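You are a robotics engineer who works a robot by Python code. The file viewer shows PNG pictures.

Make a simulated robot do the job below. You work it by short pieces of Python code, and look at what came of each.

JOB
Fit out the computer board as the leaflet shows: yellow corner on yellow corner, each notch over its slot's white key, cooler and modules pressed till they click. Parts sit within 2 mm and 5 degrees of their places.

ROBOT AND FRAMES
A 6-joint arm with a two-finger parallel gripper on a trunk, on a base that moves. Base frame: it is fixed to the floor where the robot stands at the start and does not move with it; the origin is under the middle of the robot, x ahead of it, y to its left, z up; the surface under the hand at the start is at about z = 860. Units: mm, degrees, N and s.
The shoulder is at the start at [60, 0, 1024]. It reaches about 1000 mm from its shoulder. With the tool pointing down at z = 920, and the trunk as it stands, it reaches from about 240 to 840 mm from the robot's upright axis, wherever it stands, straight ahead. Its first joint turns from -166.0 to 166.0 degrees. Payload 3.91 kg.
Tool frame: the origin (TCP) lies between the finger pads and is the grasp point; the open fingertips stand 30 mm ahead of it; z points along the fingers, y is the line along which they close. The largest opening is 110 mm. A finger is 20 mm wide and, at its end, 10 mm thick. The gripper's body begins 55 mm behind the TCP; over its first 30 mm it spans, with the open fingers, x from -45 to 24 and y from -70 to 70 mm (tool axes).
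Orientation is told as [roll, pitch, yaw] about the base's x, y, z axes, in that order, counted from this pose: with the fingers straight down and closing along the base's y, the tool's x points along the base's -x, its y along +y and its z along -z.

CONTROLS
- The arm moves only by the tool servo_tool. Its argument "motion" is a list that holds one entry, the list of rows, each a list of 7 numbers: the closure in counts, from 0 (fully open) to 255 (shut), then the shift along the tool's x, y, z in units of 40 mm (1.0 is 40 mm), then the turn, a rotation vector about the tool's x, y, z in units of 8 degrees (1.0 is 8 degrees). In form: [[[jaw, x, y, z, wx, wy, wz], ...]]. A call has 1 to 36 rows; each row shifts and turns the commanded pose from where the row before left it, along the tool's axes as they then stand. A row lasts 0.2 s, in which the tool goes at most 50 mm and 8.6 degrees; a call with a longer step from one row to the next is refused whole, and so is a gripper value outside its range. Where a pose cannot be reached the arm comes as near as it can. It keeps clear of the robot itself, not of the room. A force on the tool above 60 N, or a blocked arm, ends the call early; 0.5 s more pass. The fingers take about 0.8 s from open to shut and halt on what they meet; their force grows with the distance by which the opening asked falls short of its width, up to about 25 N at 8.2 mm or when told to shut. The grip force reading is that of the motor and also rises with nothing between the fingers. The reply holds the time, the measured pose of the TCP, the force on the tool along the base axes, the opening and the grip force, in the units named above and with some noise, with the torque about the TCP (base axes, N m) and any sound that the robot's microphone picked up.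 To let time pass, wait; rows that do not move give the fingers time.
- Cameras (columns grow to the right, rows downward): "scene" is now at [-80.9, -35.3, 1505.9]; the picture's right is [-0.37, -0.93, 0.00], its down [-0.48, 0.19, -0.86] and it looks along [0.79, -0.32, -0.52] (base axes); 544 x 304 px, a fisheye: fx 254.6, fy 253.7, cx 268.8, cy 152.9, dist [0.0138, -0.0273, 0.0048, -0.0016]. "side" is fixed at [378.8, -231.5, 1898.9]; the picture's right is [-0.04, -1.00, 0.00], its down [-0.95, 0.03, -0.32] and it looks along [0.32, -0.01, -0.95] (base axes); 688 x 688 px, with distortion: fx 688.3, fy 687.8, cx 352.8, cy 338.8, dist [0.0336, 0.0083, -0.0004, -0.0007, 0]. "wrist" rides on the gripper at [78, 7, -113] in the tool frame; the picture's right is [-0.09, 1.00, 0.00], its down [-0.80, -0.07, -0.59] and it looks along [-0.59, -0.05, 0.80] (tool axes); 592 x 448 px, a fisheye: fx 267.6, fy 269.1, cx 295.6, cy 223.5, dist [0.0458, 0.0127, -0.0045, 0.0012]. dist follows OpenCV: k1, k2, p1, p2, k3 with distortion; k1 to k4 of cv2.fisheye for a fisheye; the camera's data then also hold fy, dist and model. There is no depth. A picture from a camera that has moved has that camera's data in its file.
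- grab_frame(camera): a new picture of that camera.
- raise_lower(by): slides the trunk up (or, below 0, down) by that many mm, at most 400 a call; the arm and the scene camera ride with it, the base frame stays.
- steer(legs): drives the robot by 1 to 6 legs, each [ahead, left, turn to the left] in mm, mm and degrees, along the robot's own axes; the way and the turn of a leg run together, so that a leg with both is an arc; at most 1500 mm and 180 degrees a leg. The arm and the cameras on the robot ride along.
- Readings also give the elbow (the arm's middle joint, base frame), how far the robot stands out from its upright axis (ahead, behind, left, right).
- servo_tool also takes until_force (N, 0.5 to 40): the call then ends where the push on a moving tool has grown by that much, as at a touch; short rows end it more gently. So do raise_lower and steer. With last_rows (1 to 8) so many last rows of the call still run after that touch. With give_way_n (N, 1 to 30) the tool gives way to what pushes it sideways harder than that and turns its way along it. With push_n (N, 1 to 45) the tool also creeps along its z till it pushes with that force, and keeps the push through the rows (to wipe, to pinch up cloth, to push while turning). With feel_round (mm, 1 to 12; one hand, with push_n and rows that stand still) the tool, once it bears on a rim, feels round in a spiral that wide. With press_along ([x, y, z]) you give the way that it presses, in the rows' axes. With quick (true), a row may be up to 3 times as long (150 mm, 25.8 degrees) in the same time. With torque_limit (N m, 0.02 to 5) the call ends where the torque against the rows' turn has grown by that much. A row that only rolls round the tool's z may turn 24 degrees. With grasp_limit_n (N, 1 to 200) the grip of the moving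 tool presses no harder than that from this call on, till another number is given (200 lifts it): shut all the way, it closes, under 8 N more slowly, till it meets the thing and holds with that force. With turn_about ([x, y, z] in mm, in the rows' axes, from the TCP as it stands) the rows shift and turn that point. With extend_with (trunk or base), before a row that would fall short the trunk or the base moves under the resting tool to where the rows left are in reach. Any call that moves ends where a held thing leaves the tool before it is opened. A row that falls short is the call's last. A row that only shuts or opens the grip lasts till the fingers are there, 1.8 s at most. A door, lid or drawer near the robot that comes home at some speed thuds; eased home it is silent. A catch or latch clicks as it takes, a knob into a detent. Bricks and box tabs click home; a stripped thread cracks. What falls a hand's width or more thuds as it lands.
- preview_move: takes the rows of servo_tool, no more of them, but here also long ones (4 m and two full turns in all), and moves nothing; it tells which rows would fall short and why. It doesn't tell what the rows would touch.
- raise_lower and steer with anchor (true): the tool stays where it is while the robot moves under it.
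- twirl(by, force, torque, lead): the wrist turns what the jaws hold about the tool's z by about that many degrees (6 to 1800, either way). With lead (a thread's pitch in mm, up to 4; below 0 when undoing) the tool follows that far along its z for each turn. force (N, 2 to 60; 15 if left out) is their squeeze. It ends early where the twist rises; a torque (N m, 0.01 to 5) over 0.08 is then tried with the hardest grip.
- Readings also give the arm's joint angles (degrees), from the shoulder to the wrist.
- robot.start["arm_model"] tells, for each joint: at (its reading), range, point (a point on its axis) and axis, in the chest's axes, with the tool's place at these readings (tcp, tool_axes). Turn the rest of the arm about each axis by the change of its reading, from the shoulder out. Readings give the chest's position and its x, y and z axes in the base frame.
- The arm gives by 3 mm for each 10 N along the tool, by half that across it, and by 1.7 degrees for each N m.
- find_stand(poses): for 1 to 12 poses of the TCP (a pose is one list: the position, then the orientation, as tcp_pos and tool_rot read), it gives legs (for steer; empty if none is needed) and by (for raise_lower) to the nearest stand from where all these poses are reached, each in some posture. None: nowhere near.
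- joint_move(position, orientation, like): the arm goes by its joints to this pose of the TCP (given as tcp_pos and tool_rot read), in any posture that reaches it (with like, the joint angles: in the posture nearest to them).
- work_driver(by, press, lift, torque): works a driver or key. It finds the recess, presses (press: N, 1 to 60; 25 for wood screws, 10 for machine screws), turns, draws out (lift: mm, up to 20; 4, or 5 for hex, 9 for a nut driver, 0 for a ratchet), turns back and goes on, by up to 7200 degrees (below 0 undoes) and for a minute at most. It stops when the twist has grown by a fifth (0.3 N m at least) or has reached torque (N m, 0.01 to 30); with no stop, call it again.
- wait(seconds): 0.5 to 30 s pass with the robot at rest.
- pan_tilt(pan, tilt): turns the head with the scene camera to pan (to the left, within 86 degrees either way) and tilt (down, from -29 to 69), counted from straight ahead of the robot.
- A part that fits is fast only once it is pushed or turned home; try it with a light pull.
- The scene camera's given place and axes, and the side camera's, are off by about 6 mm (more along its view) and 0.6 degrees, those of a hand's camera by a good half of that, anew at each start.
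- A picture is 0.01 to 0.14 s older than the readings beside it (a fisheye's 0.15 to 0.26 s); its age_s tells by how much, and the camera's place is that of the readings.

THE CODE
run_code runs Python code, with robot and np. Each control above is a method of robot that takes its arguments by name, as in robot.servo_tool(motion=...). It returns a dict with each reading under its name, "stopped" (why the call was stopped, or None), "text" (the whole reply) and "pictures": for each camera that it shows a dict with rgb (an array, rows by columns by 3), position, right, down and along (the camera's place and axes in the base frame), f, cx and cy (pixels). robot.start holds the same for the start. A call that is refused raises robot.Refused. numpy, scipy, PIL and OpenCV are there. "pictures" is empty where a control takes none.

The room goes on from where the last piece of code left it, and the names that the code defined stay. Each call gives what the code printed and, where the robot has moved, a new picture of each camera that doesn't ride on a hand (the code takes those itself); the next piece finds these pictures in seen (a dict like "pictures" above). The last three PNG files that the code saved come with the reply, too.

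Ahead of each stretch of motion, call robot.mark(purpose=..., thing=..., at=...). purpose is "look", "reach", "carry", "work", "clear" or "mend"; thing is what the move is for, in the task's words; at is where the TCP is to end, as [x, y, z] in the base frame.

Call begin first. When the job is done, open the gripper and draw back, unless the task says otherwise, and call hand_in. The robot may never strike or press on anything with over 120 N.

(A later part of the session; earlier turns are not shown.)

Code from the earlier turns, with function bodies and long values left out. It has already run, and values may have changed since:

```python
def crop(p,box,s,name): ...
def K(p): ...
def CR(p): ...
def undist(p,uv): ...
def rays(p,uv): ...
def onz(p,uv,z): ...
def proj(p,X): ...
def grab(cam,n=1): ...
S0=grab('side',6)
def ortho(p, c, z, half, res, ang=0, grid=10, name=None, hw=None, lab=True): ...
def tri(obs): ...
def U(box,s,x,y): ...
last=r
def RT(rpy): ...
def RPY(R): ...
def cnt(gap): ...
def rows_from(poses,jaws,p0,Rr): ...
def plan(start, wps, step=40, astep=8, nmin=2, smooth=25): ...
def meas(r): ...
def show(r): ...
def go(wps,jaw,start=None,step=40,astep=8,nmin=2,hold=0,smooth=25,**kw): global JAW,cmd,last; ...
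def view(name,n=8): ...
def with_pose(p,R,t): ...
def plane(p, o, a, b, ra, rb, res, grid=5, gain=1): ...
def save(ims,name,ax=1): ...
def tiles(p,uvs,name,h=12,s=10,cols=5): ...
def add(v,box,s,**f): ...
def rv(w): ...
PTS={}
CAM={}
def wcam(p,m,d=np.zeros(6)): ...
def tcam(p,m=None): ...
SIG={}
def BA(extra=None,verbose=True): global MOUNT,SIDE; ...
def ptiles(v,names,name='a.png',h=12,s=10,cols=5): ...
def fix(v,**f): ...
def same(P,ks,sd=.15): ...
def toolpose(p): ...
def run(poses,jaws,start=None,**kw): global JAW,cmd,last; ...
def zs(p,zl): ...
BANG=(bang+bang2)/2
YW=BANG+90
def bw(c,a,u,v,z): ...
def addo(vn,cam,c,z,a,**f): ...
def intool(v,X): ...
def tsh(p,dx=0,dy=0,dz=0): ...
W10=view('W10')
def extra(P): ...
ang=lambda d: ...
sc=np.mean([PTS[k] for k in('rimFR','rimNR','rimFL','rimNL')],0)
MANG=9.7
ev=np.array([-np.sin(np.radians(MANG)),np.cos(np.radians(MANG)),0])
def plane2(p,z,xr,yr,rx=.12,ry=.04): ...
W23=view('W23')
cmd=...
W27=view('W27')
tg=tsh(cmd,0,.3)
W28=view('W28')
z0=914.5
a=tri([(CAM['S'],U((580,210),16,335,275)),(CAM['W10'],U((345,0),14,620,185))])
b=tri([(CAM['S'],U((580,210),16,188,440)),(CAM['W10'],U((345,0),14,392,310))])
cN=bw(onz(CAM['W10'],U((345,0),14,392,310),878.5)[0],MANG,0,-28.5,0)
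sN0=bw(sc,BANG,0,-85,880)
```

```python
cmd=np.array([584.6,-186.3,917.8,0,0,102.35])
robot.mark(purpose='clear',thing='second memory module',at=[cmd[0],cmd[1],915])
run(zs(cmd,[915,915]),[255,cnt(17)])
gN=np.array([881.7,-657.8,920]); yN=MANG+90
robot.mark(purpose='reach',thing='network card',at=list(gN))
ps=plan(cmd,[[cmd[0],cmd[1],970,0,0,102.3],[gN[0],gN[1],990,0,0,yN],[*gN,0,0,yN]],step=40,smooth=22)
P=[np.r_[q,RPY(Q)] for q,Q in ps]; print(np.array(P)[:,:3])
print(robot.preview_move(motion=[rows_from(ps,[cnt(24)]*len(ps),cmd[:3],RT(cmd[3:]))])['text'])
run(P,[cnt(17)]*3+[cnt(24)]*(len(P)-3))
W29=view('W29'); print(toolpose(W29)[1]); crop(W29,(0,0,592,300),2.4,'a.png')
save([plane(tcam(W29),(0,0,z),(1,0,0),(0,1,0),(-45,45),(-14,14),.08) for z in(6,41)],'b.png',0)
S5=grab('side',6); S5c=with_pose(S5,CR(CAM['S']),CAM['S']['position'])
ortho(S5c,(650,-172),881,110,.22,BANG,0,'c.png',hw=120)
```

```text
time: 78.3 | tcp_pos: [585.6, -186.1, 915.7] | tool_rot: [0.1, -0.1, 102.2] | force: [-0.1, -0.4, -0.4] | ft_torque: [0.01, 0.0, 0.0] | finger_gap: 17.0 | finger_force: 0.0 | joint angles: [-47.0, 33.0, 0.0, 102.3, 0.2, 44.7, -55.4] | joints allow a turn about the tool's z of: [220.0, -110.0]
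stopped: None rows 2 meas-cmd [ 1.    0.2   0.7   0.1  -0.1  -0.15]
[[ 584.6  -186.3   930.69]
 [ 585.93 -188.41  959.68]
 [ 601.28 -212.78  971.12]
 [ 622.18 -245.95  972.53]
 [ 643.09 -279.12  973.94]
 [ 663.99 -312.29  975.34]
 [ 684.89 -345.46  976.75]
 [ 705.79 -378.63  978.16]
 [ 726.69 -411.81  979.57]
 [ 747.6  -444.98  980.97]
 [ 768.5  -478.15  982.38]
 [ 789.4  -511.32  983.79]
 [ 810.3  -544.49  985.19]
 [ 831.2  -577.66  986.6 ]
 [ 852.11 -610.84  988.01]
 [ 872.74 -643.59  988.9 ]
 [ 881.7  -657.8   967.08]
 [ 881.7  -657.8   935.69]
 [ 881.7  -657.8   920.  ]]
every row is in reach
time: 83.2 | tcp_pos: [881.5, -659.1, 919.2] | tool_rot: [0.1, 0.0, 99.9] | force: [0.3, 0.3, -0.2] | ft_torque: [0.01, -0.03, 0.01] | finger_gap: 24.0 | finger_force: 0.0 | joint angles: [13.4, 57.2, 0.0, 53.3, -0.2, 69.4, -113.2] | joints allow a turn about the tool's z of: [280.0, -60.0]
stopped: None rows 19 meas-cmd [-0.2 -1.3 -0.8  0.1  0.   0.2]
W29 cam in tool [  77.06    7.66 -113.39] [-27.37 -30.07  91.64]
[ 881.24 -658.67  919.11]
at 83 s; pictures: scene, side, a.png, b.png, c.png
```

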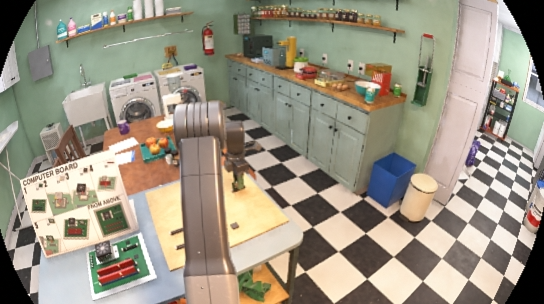

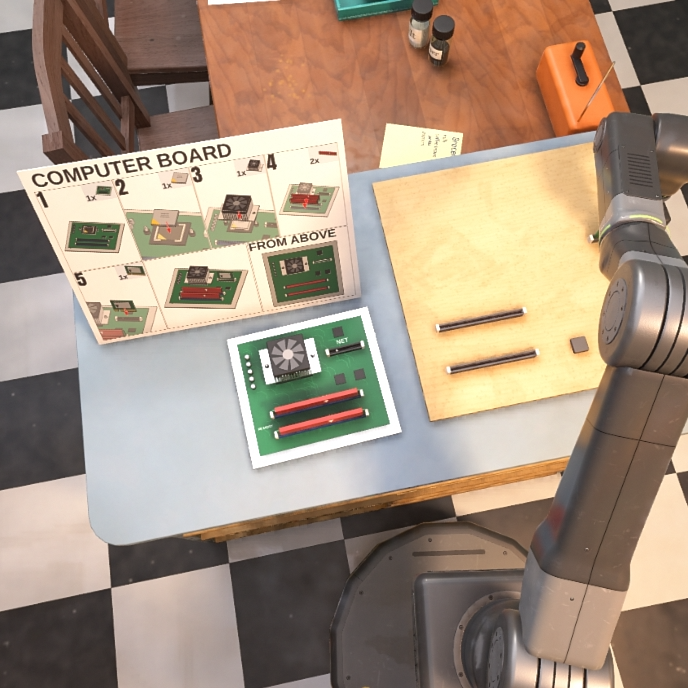

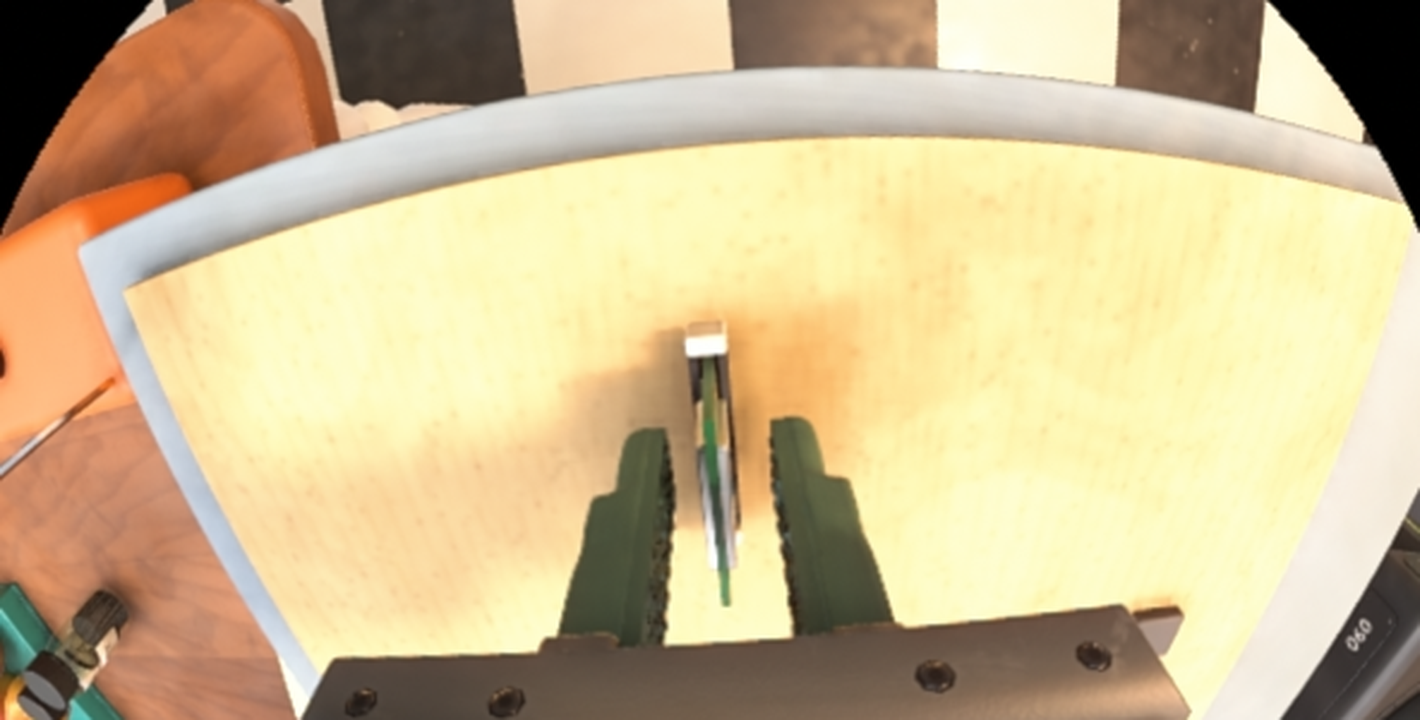

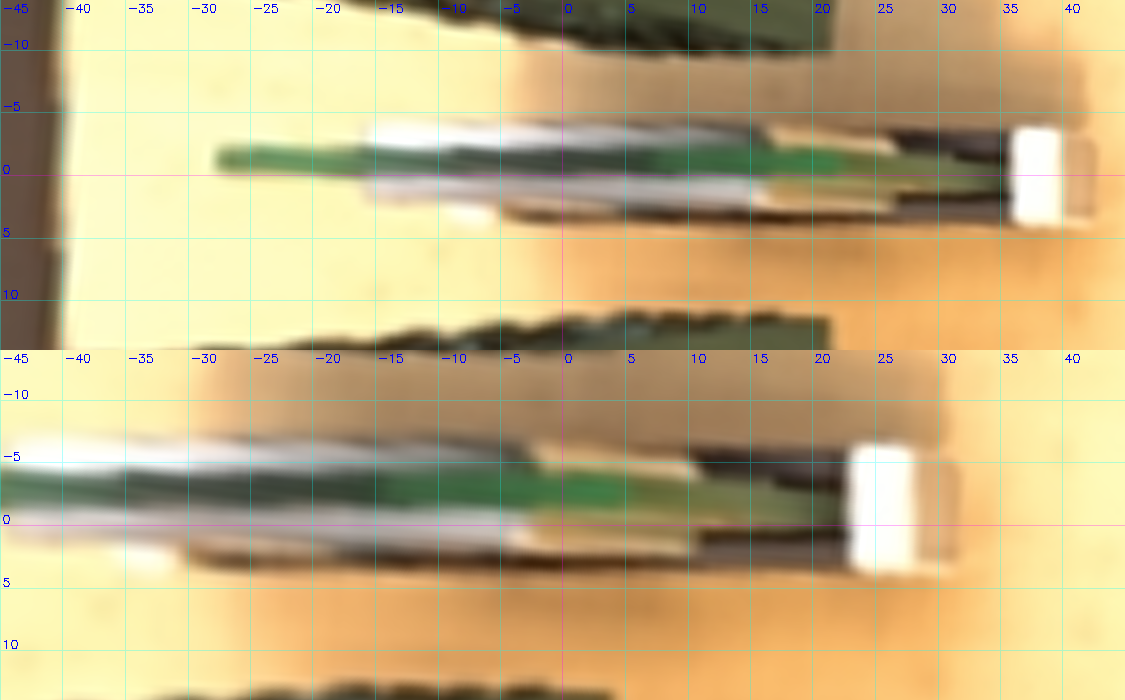

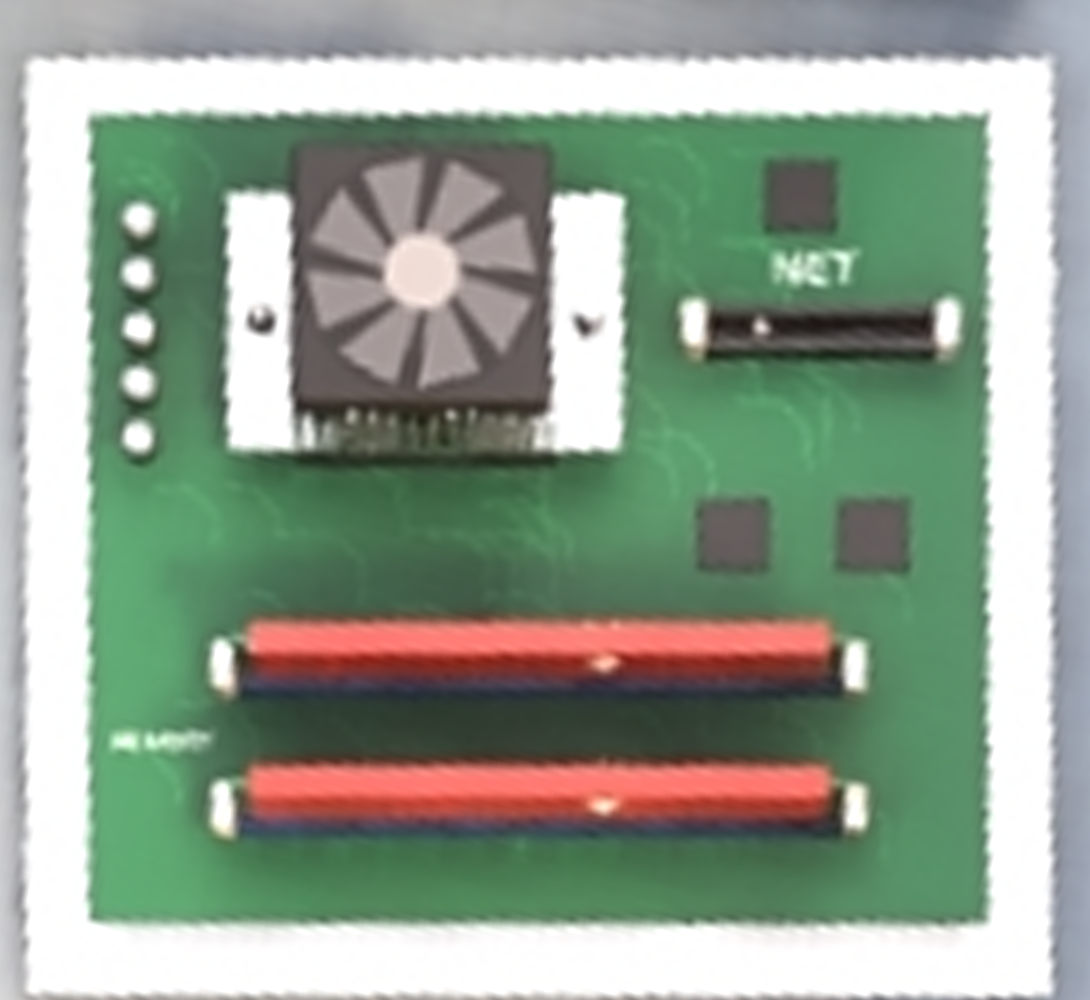

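```python
tg=tsh(cmd,-2.4,-1.1)
robot.mark(purpose='reach',thing='network card',at=list(tg[:3]))
run([tg,tg],[cnt(24),255])
assert 4<last['finger_gap']<9
W30=view('W30'); print(toolpose(W30)[1])
cmd[:3]+=[-.3,-.6,-.6]
sN=bw(sN0,BANG,-.8,-2.3,880.1)
tg=tsh([sN[0],sN[1],941,0,0,YW],.3,0); print(tg)
robot.mark(purpose='carry',thing='network card',at=list(tg[:3]))
P=zs(cmd,[924,932]); st=P[-1]
P+=[np.r_[q,RPY(Q)] for q,Q in plan(st,[[st[0],st[1],975,0,0,st[5]],[tg[0],tg[1],980,0,0,YW],tg],step=38,smooth=18)]
run(P,255)
W31=view('W31'); print(toolpose(W31)[1]); crop(W31,(0,0,592,300),2.4,'a.png')
zz=toolpose(W31)[1][2]-882.3
save([plane(tcam(w),(0,0,z),(1,0,0),(0,1,0),(-40,40),(-8,8),.06) for w,z in ((W30,41),(W31,6),(W31,51),(W31,zz))],'b.png',0)
S6=grab('side',6); crop(S6,(310,305,390,370),12,'c.png')
```

```text
time: 84.1 | tcp_pos: [880.0, -656.8, 919.5] | tool_rot: [0.1, 0.0, 99.9] | force: [-0.1, -0.3, -0.4] | ft_torque: [0.0, 0.01, 0.01] | finger_gap: 5.9 | finger_force: 25.3 | joint angles: [13.2, 57.3, 0.0, 53.2, -0.2, 69.5, -113.0] | joints allow a turn about the tool's z of: [280.0, -60.0]
stopped: None rows 2 meas-cmd [-2.38 -1.55 -0.5   0.1   0.    0.2 ]
W30 cam in tool [  78.14    4.39 -112.89] [-27.6  -30.11  91.51]
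[ 881.25 -656.47  919.27]
[ 700.6  -223.65  941.      0.      0.    102.33]
time: 88.9 | tcp_pos: [700.4, -223.3, 942.2] | tool_rot: [0.0, 0.1, 102.3] | force: [-0.1, 0.3, -0.7] | ft_torque: [0.0, 0.01, 0.03] | finger_gap: 5.8 | finger_force: 25.2 | joint angles: [-34.0, 37.6, 0.0, 87.6, -0.1, 54.7, -68.3] | joints allow a turn about the tool's z of: [240.0, -100.0]
stopped: None rows 19 meas-cmd [-0.2   0.35  1.2   0.    0.1  -0.03]
W31 cam in tool [  78.53    6.85 -111.66] [-27.58 -30.2   91.48]
[ 700.54 -223.31  941.4 ]
at 89 s; pictures: scene, side, a.png, b.png, c.png
```

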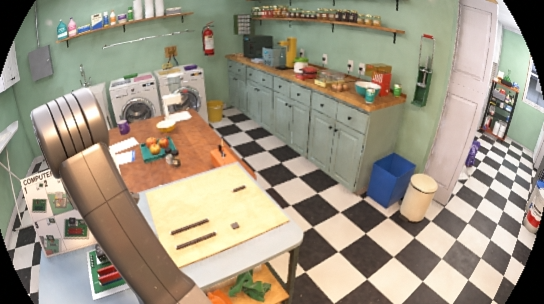

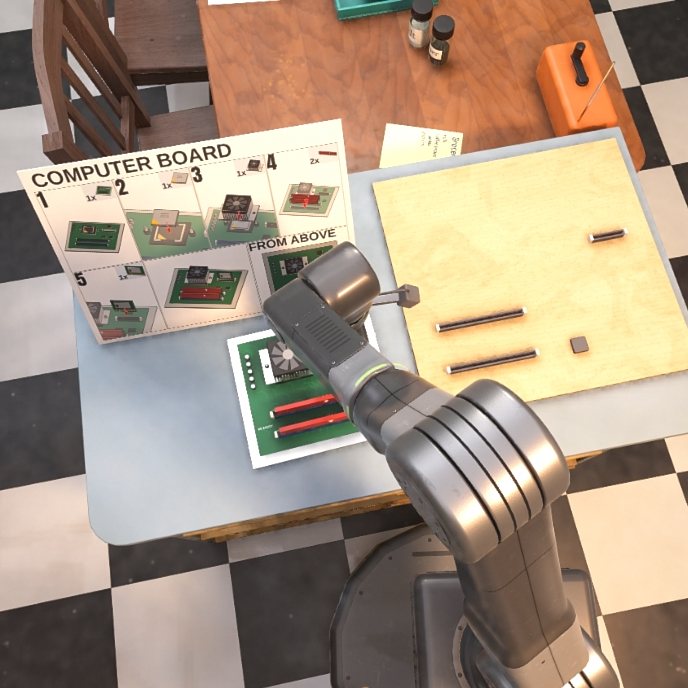

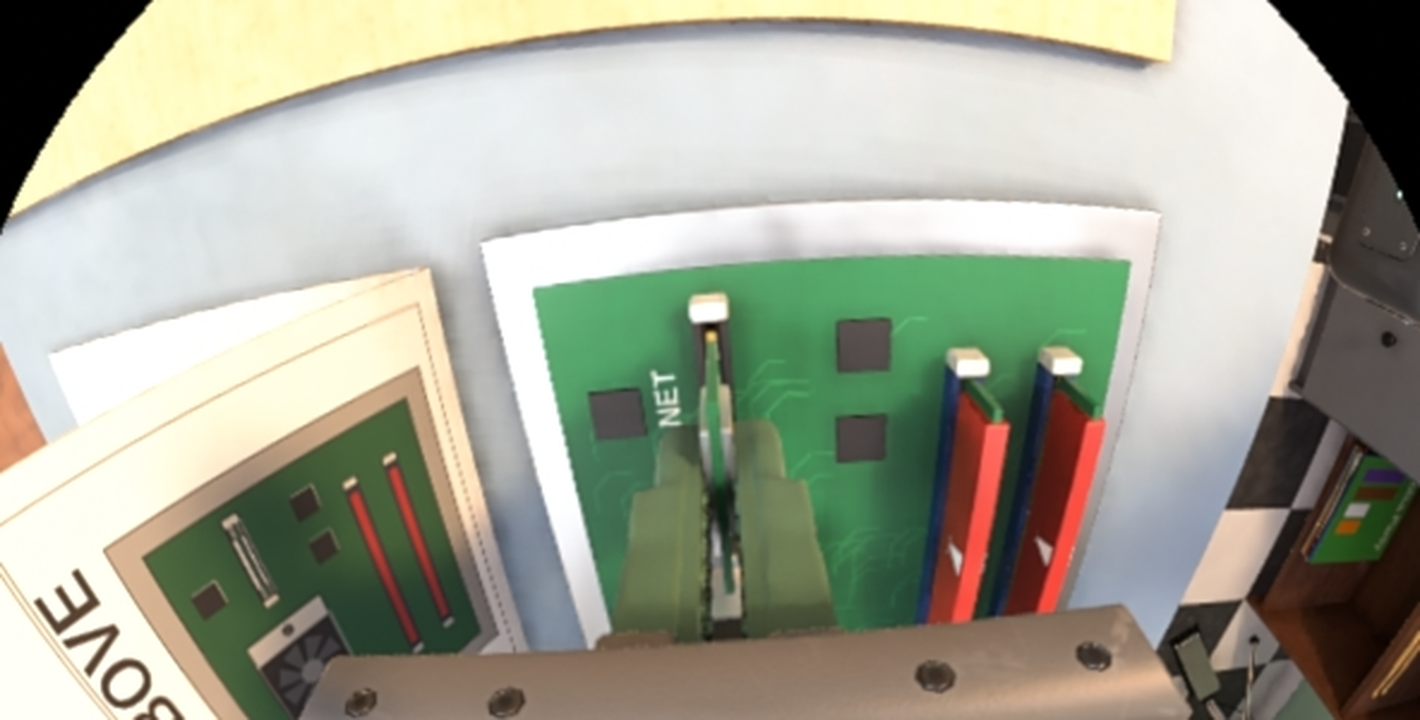

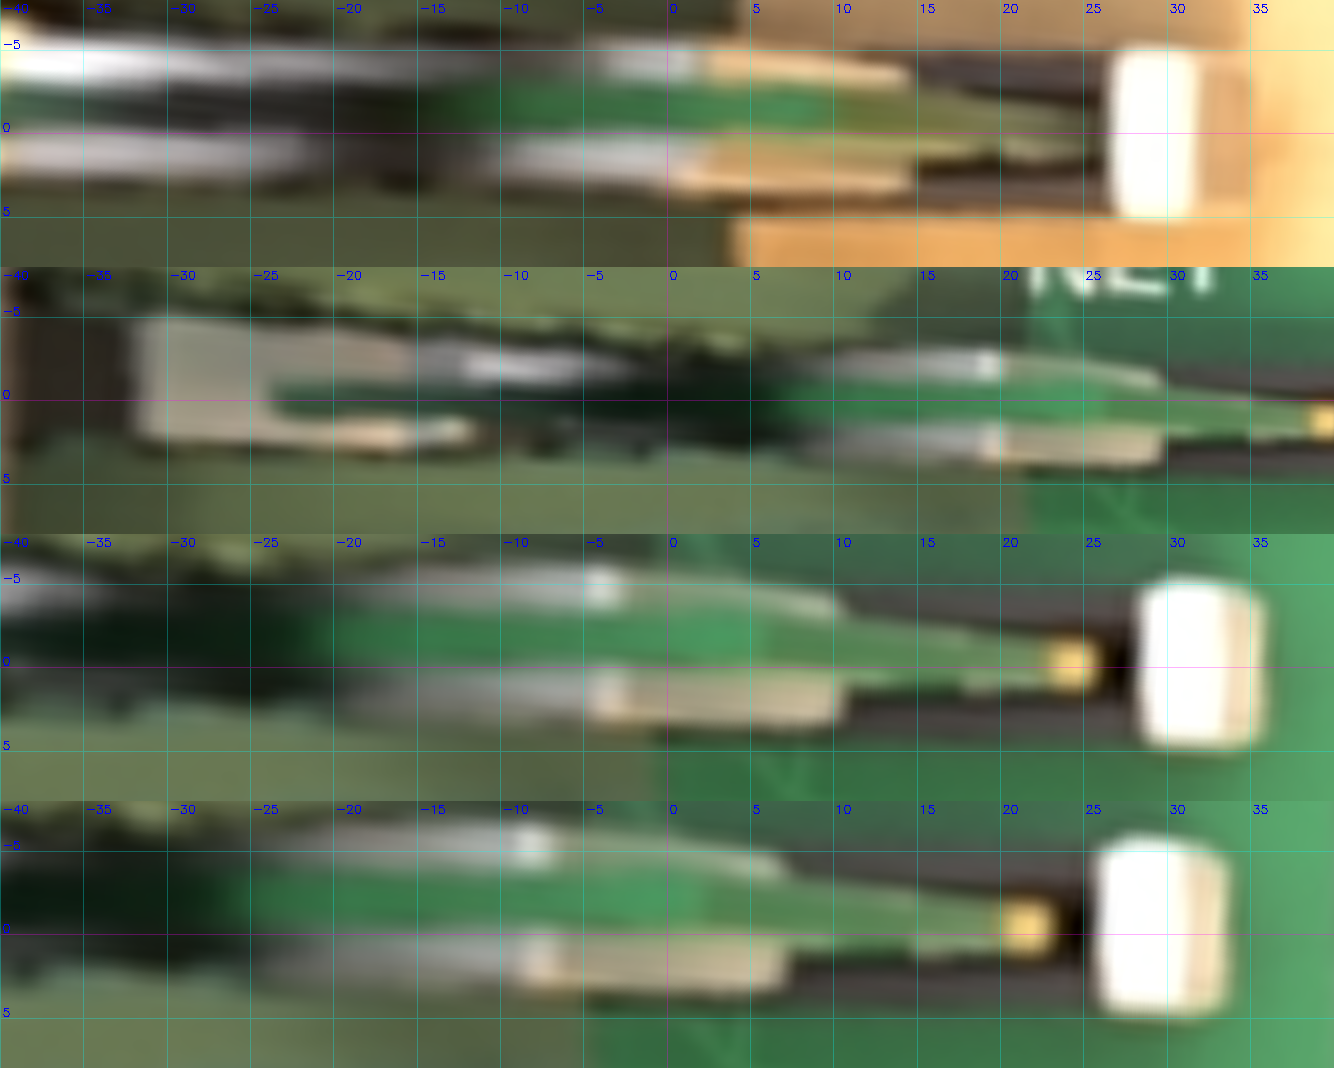

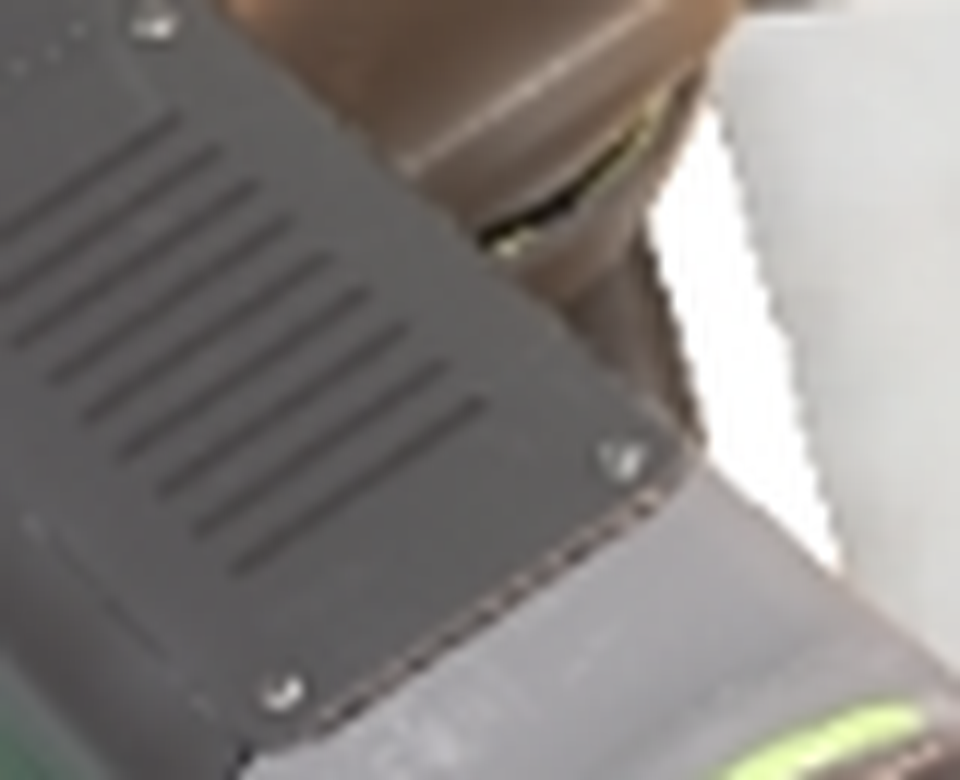

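```python
ptiles('W31',['chL','chF','chR','gNR','gFR','wNR','wFR'],'c.png',h=18,s=8,cols=4)
```

```text
at 89 s; pictures: c.png
```

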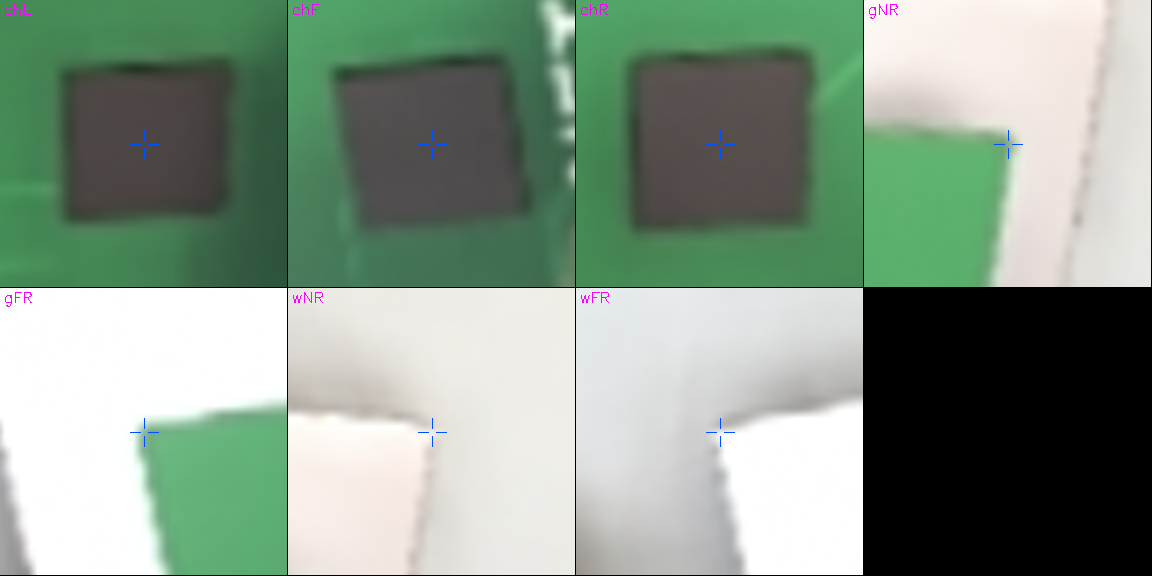

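```python
fix('W31',chL=(146,143),chF=(431,144),chR=(721,141),gNR=(1016,132),gFR=(136,425),wNR=(434,424),wFR=(713,429))
SIG['W31']=[.8,.8,.6,.07,.07,.15]
BA(extra,verbose=('key','g','ch'))
sN1=bw(sN0,BANG,-.35,-2.3,882.3)
print(intool('W31',sN1),intool('W31',bw(sN1,BANG,0,-25.2,882.3)),intool('W31',bw(sN1,BANG,0,25.2,882.3)),intool('W31',PTS['keyN']))
save([ortho(CAM[v],sN0,882,12,.08,BANG,5,hw=40) for v in('W20','W6','W31')],'b.png',0)
```

```text
cost 171.07789086435065 284 mount [ 0.4  -2.33  3.62  0.03 -0.07  0.24] sd [0.33 0.23 0.4  0.05 0.08 0.07] side [ 2.57  3.92 -1.12  0.11  0.28  0.31]
W1 d [ 0.33  0.08  0.87  0.04 -0.08 -0.04] tool [ 694.58 -410.85 1206.79    0.04   -0.02    0.01]
W2 d [-0.01  0.33 -0.13  0.01 -0.01 -0.01] tool [ 789.61 -416.41  989.87   -0.2     0.01  -37.93]
W0 d [-0.69  0.68 -0.05 -0.01  0.04  0.07] tool [ 496.82   33.15 1206.27    0.02    0.08    0.14]
W3 d [ 0.07 -0.13 -0.42 -0.02  0.04  0.03] tool [ 785.55 -408.32  922.47    0.16    0.32  -37.08]
W6 d [-0.44 -0.22  0.05 -0.    0.02  0.04] tool [ 682.25 -138.58  995.02    0.17   -0.04  102.24]
W4 d [-0.18  0.16  0.08 -0.   -0.    0.  ] tool [ 786.83 -408.14  898.95    0.14    0.33  -37.09]
W7 d [ 0.79 -0.03 -0.01 -0.   -0.01  0.03] tool [ 682.97 -137.06  913.17    0.27   -0.14  102.1 ]
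W8 d [-0.56 -0.38  0.01 -0.01  0.01 -0.  ] tool [ 682.72 -137.37  909.64    0.31   -0.14  102.15]
W10 d [-0.11  0.12 -0.26 -0.01  0.   -0.05] tool [ 877.45 -514.    987.61    0.28   -0.19  123.33]
W13 d [-0.38 -0.59 -0.13 -0.    0.01 -0.05] tool [ 682.92 -136.09  945.85   -0.13   -0.02  102.54]
W20 d [ 0.63  0.32  0.4  -0.01 -0.04  0.03] tool [ 614.79 -180.51  936.96    0.03    0.21  102.23]
W31 d [-0.18  0.59 -0.64  0.01 -0.   -0.11] tool [ 700.36 -222.71  940.76   -0.      0.07  102.24]
 bad W2 [('shFL', array([ 1.1, -0.2]))]
 bad W0 [('shNL', array([-0.7,  1.3]))]
chF [ 730.6  -212.77  872.45] [0.26 0.25 0.66]
chL [ 653.96 -213.99  872.39] [0.24 0.25 0.65]
chR [ 660.31 -244.37  872.43] [0.25 0.26 0.65]
gFL [714.6  -55.12 871.42] [0.53 0.56 0.66]
gFR [ 757.35 -249.99  871.39] [0.33 0.29 0.65]
gNL [539.67 -92.6  871.42] [0.44 0.45 0.64]
gNR [ 582.04 -287.89  871.44] [0.32 0.3  0.65]
key1 [ 586.91 -198.71  878.65] [0.32 0.29 0.63]
key2 [ 617.34 -192.18  878.66] [0.29 0.28 0.64]
keyN [ 698.33 -210.57  878.77] [0.24 0.25 0.84]
[ 0.6  -0.49 58.46] [25.8  -0.52 58.49] [-24.6   -0.45  58.43] [-12.37  -0.59  61.98]
at 89 s; pictures: b.png
```

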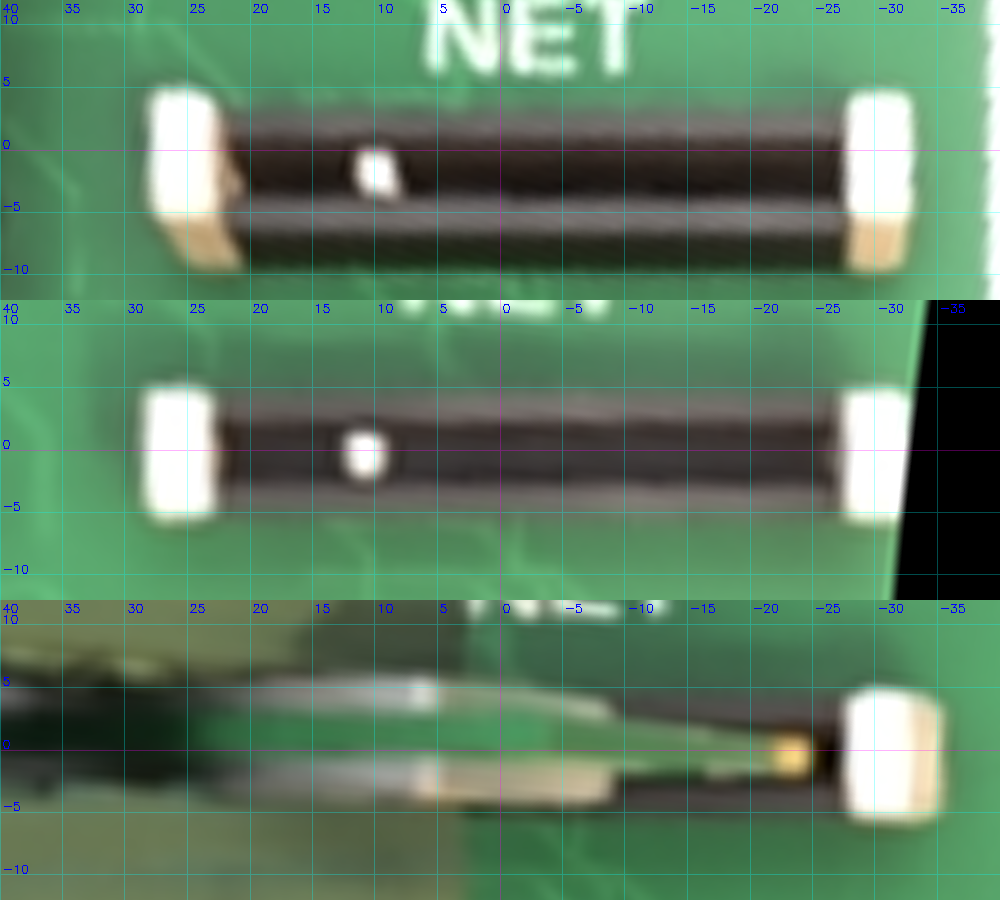

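```python
cmd[2]=940.8
tg=tsh(cmd,-.5,-.45)
robot.mark(purpose='carry',thing='network card',at=[tg[0],tg[1],925])
run(zs(tg,[938.7,936.5,934.5]+list(np.arange(933,918,-1.5))),255,until_force=9)
W32=view('W32'); print(toolpose(W32)[1])
zz=toolpose(W32)[1][2]-882.3
save([plane(tcam(w),(0,0,z),(1,0,0),(0,1,0),(-40,40),(-8,8),.06) for w,z in ((W30,41),(W32,41),(W32,zz),(W32,6))],'b.png',0)
```

```text
time: 91.6 | tcp_pos: [701.0, -221.7, 928.3] | tool_rot: [-0.2, 0.0, 102.4] | force: [-0.6, 3.1, 0.0] | ft_torque: [0.03, 0.03, -0.03] | finger_gap: 5.8 | finger_force: 25.1 | joint angles: [-33.9, 38.8, 0.0, 88.0, 0.1, 53.0, -68.4] | joints allow a turn about the tool's z of: [240.0, -100.0] | stopped in row 11: the force on the tool changed by as much as was asked; the commanded pose now lies on the row's line, as far along as the tool got
stopped: stopped in row 11: the force on the tool changed by as much as was asked; the commanded pose now lies on the row's line, as far along as the tool got rows 13 meas-cmd [ 0.06  1.37  0.   -0.2   0.    0.07]
W32 cam in tool [  79.37    6.5  -114.62] [-27.71 -30.16  91.59]
[ 701.31 -222.05  929.01]
at 92 s; pictures: scene, side, b.png
```

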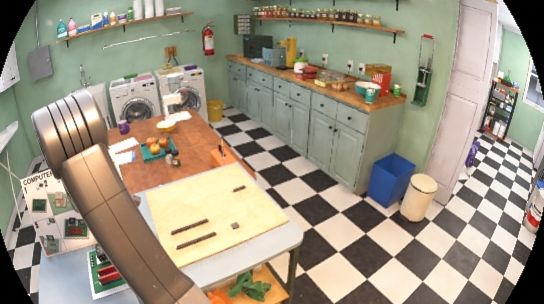

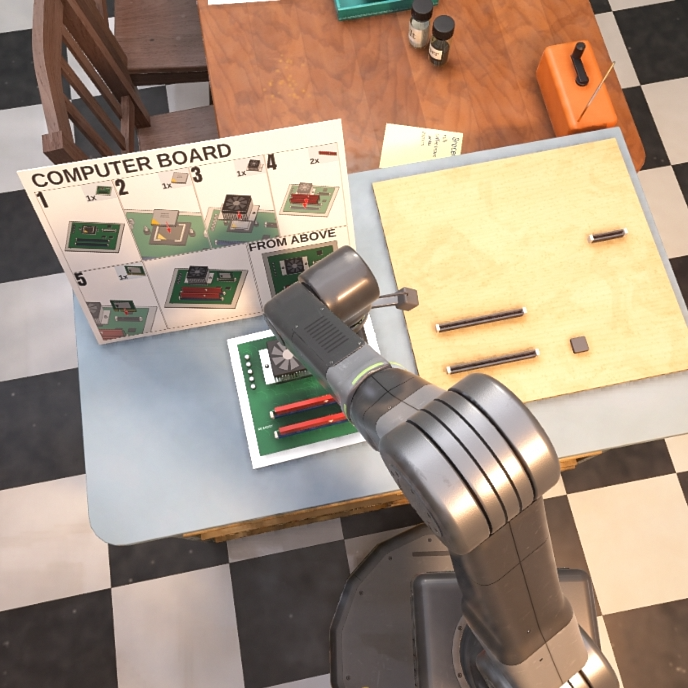

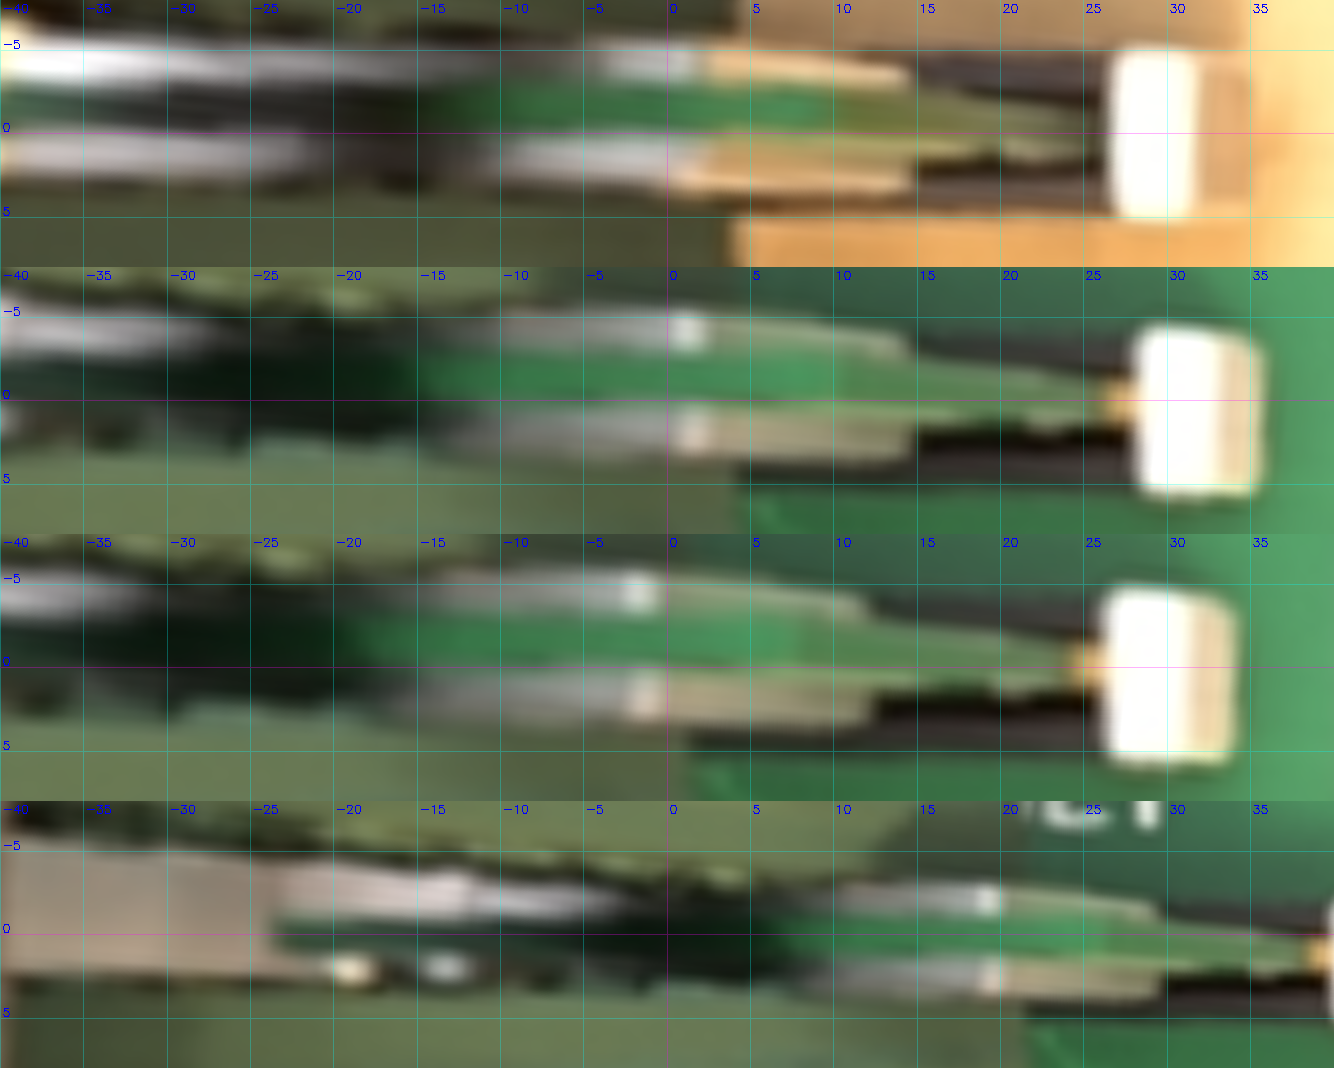

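```python
cmd[2]=928.8
tg=tsh(cmd,-.5,.3)
robot.mark(purpose='work',thing='network card',at=[tg[0],tg[1],923])
run(zs(tg,[928]+list(np.arange(926,905,-2.))),255,until_force=26)
W33=view('W33'); print(toolpose(W33)[1])
save([plane(tcam(w),(0,0,z),(1,0,0),(0,1,0),(-40,40),(-8,8),.06) for w,z in ((W30,41),(W33,41),(W32,6),(W33,6))],'b.png',0)
```

```text
time: 94.2 | tcp_pos: [700.2, -221.6, 924.9] | tool_rot: [-0.1, 0.0, 102.4] | force: [-2.5, 1.2, 2.2] | ft_torque: [0.03, 0.06, -0.03] | finger_gap: 5.8 | finger_force: 25.0 | joint angles: [-34.0, 39.3, 0.0, 88.1, 0.0, 52.5, -68.3] | joints allow a turn about the tool's z of: [240.0, -100.0] | heard: snap | stopped in row 11: the force on the tool changed by as much as was asked; the commanded pose now lies on the row's line, as far along as the tool got
stopped: stopped in row 11: the force on the tool changed by as much as was asked; the commanded pose now lies on the row's line, as far along as the tool got rows 12 meas-cmd [-0.34  1.04  0.   -0.1   0.    0.07]
W33 cam in tool [  78.18    6.55 -112.91] [-27.68 -30.    91.55]
[ 700.27 -221.5   924.67]
at 94 s; pictures: scene, side, b.png
```

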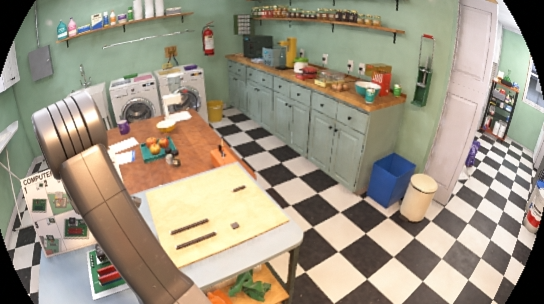

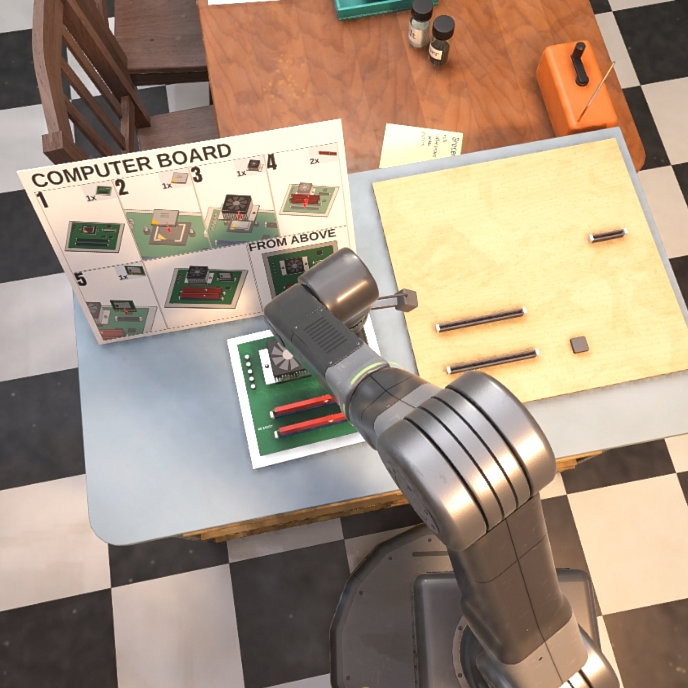

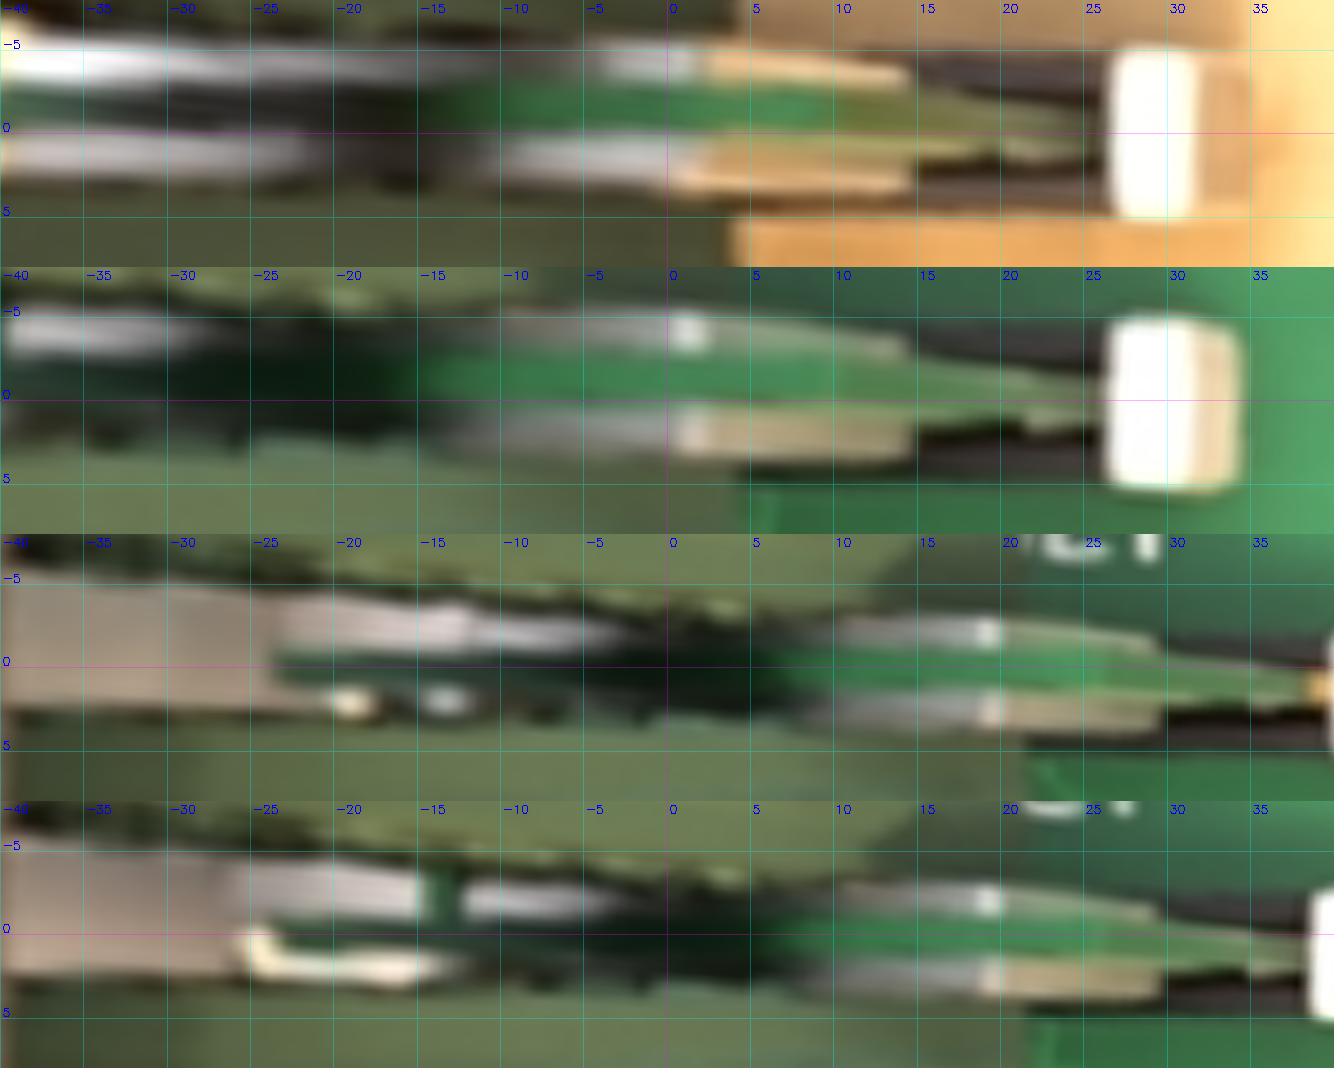

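```python
z0=cmd[2]=924.8
robot.mark(purpose='work',thing='network card',at=[cmd[0],cmd[1],z0])
run(zs(cmd,[z0+1.3,z0+2.3,z0+2.3,z0+2.3]),255)
ok=last['mean force'][2]<-3 and last['tcp_pos'][2]<z0+1.2
print('holds',ok)
if ok:
    cmd=np.array([700.6,-222,z0+2.3,0,0,102.35])
    robot.mark(purpose='clear',thing='network card',at=[680,-390,1140])
    run(zs(cmd,[z0+.5,z0+.5]),[255,cnt(22)])
    ps=plan(cmd,[[cmd[0],cmd[1],1000,0,0,102.35],[680,-390,1140,0,0,102.35]],step=38,smooth=22)
    P=[np.r_[q,RPY(Q)] for q,Q in ps]
    run(P,[cnt(22)]*3+[0]*(len(P)-3))
    W34=view('W34'); crop(W34,(160,100,440,290),5,'a.png')
    S7=grab('side',6); S7c=with_pose(S7,CR(CAM['S']),CAM['S']['position'])
    ortho(S7c,(650,-172),881,110,.22,BANG,0,'b.png',hw=120)
    C7=grab('scene',6); crop(C7,(75,225,175,304),10,'c.png')
```

```text
time: 95.0 | tcp_pos: [700.1, -221.6, 924.9] | tool_rot: [-0.1, 0.0, 102.4] | force: [1.6, -0.9, -3.6] | mean force: [1.87, -0.63, -3.5] | ft_torque: [0.02, -0.03, -0.05] | finger_gap: 5.8 | finger_force: 25.3 | joint angles: [-34.1, 39.2, 0.0, 88.2, -0.1, 52.5, -68.2] | joints allow a turn about the tool's z of: [240.0, -100.0]
stopped: None rows 4 meas-cmd [-0.44  1.04 -2.2  -0.1   0.    0.07]
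holds True
time: 95.9 | tcp_pos: [700.2, -221.3, 924.6] | tool_rot: [-0.1, 0.1, 102.4] | force: [0.3, 0.2, -1.3] | ft_torque: [0.0, 0.04, 0.01] | finger_gap: 22.2 | finger_force: 0.0 | joint angles: [-34.1, 39.4, 0.0, 88.1, -0.1, 52.5, -68.2] | joints allow a turn about the tool's z of: [240.0, -100.0]
stopped: None rows 2 meas-cmd [-0.4   0.7  -0.7  -0.1   0.1   0.05]
time: 99.1 | tcp_pos: [680.9, -391.1, 1139.5] | tool_rot: [0.1, 0.1, 102.4] | force: [-0.5, 0.5, 0.0] | ft_torque: [-0.01, 0.0, -0.02] | finger_gap: 110.0 | finger_force: 0.1 | joint angles: [-15.9, 16.2, 0.0, 83.0, -0.2, 80.8, -86.6] | joints allow a turn about the tool's z of: [250.0, -80.0]
stopped: None rows 10 meas-cmd [ 0.9  -1.1  -0.5   0.1   0.1   0.05]
W34 cam in tool [  78.51    8.2  -113.45] [-27.5  -30.05  91.43]
at 99 s; pictures: scene, side, a.png, b.png, c.png
```

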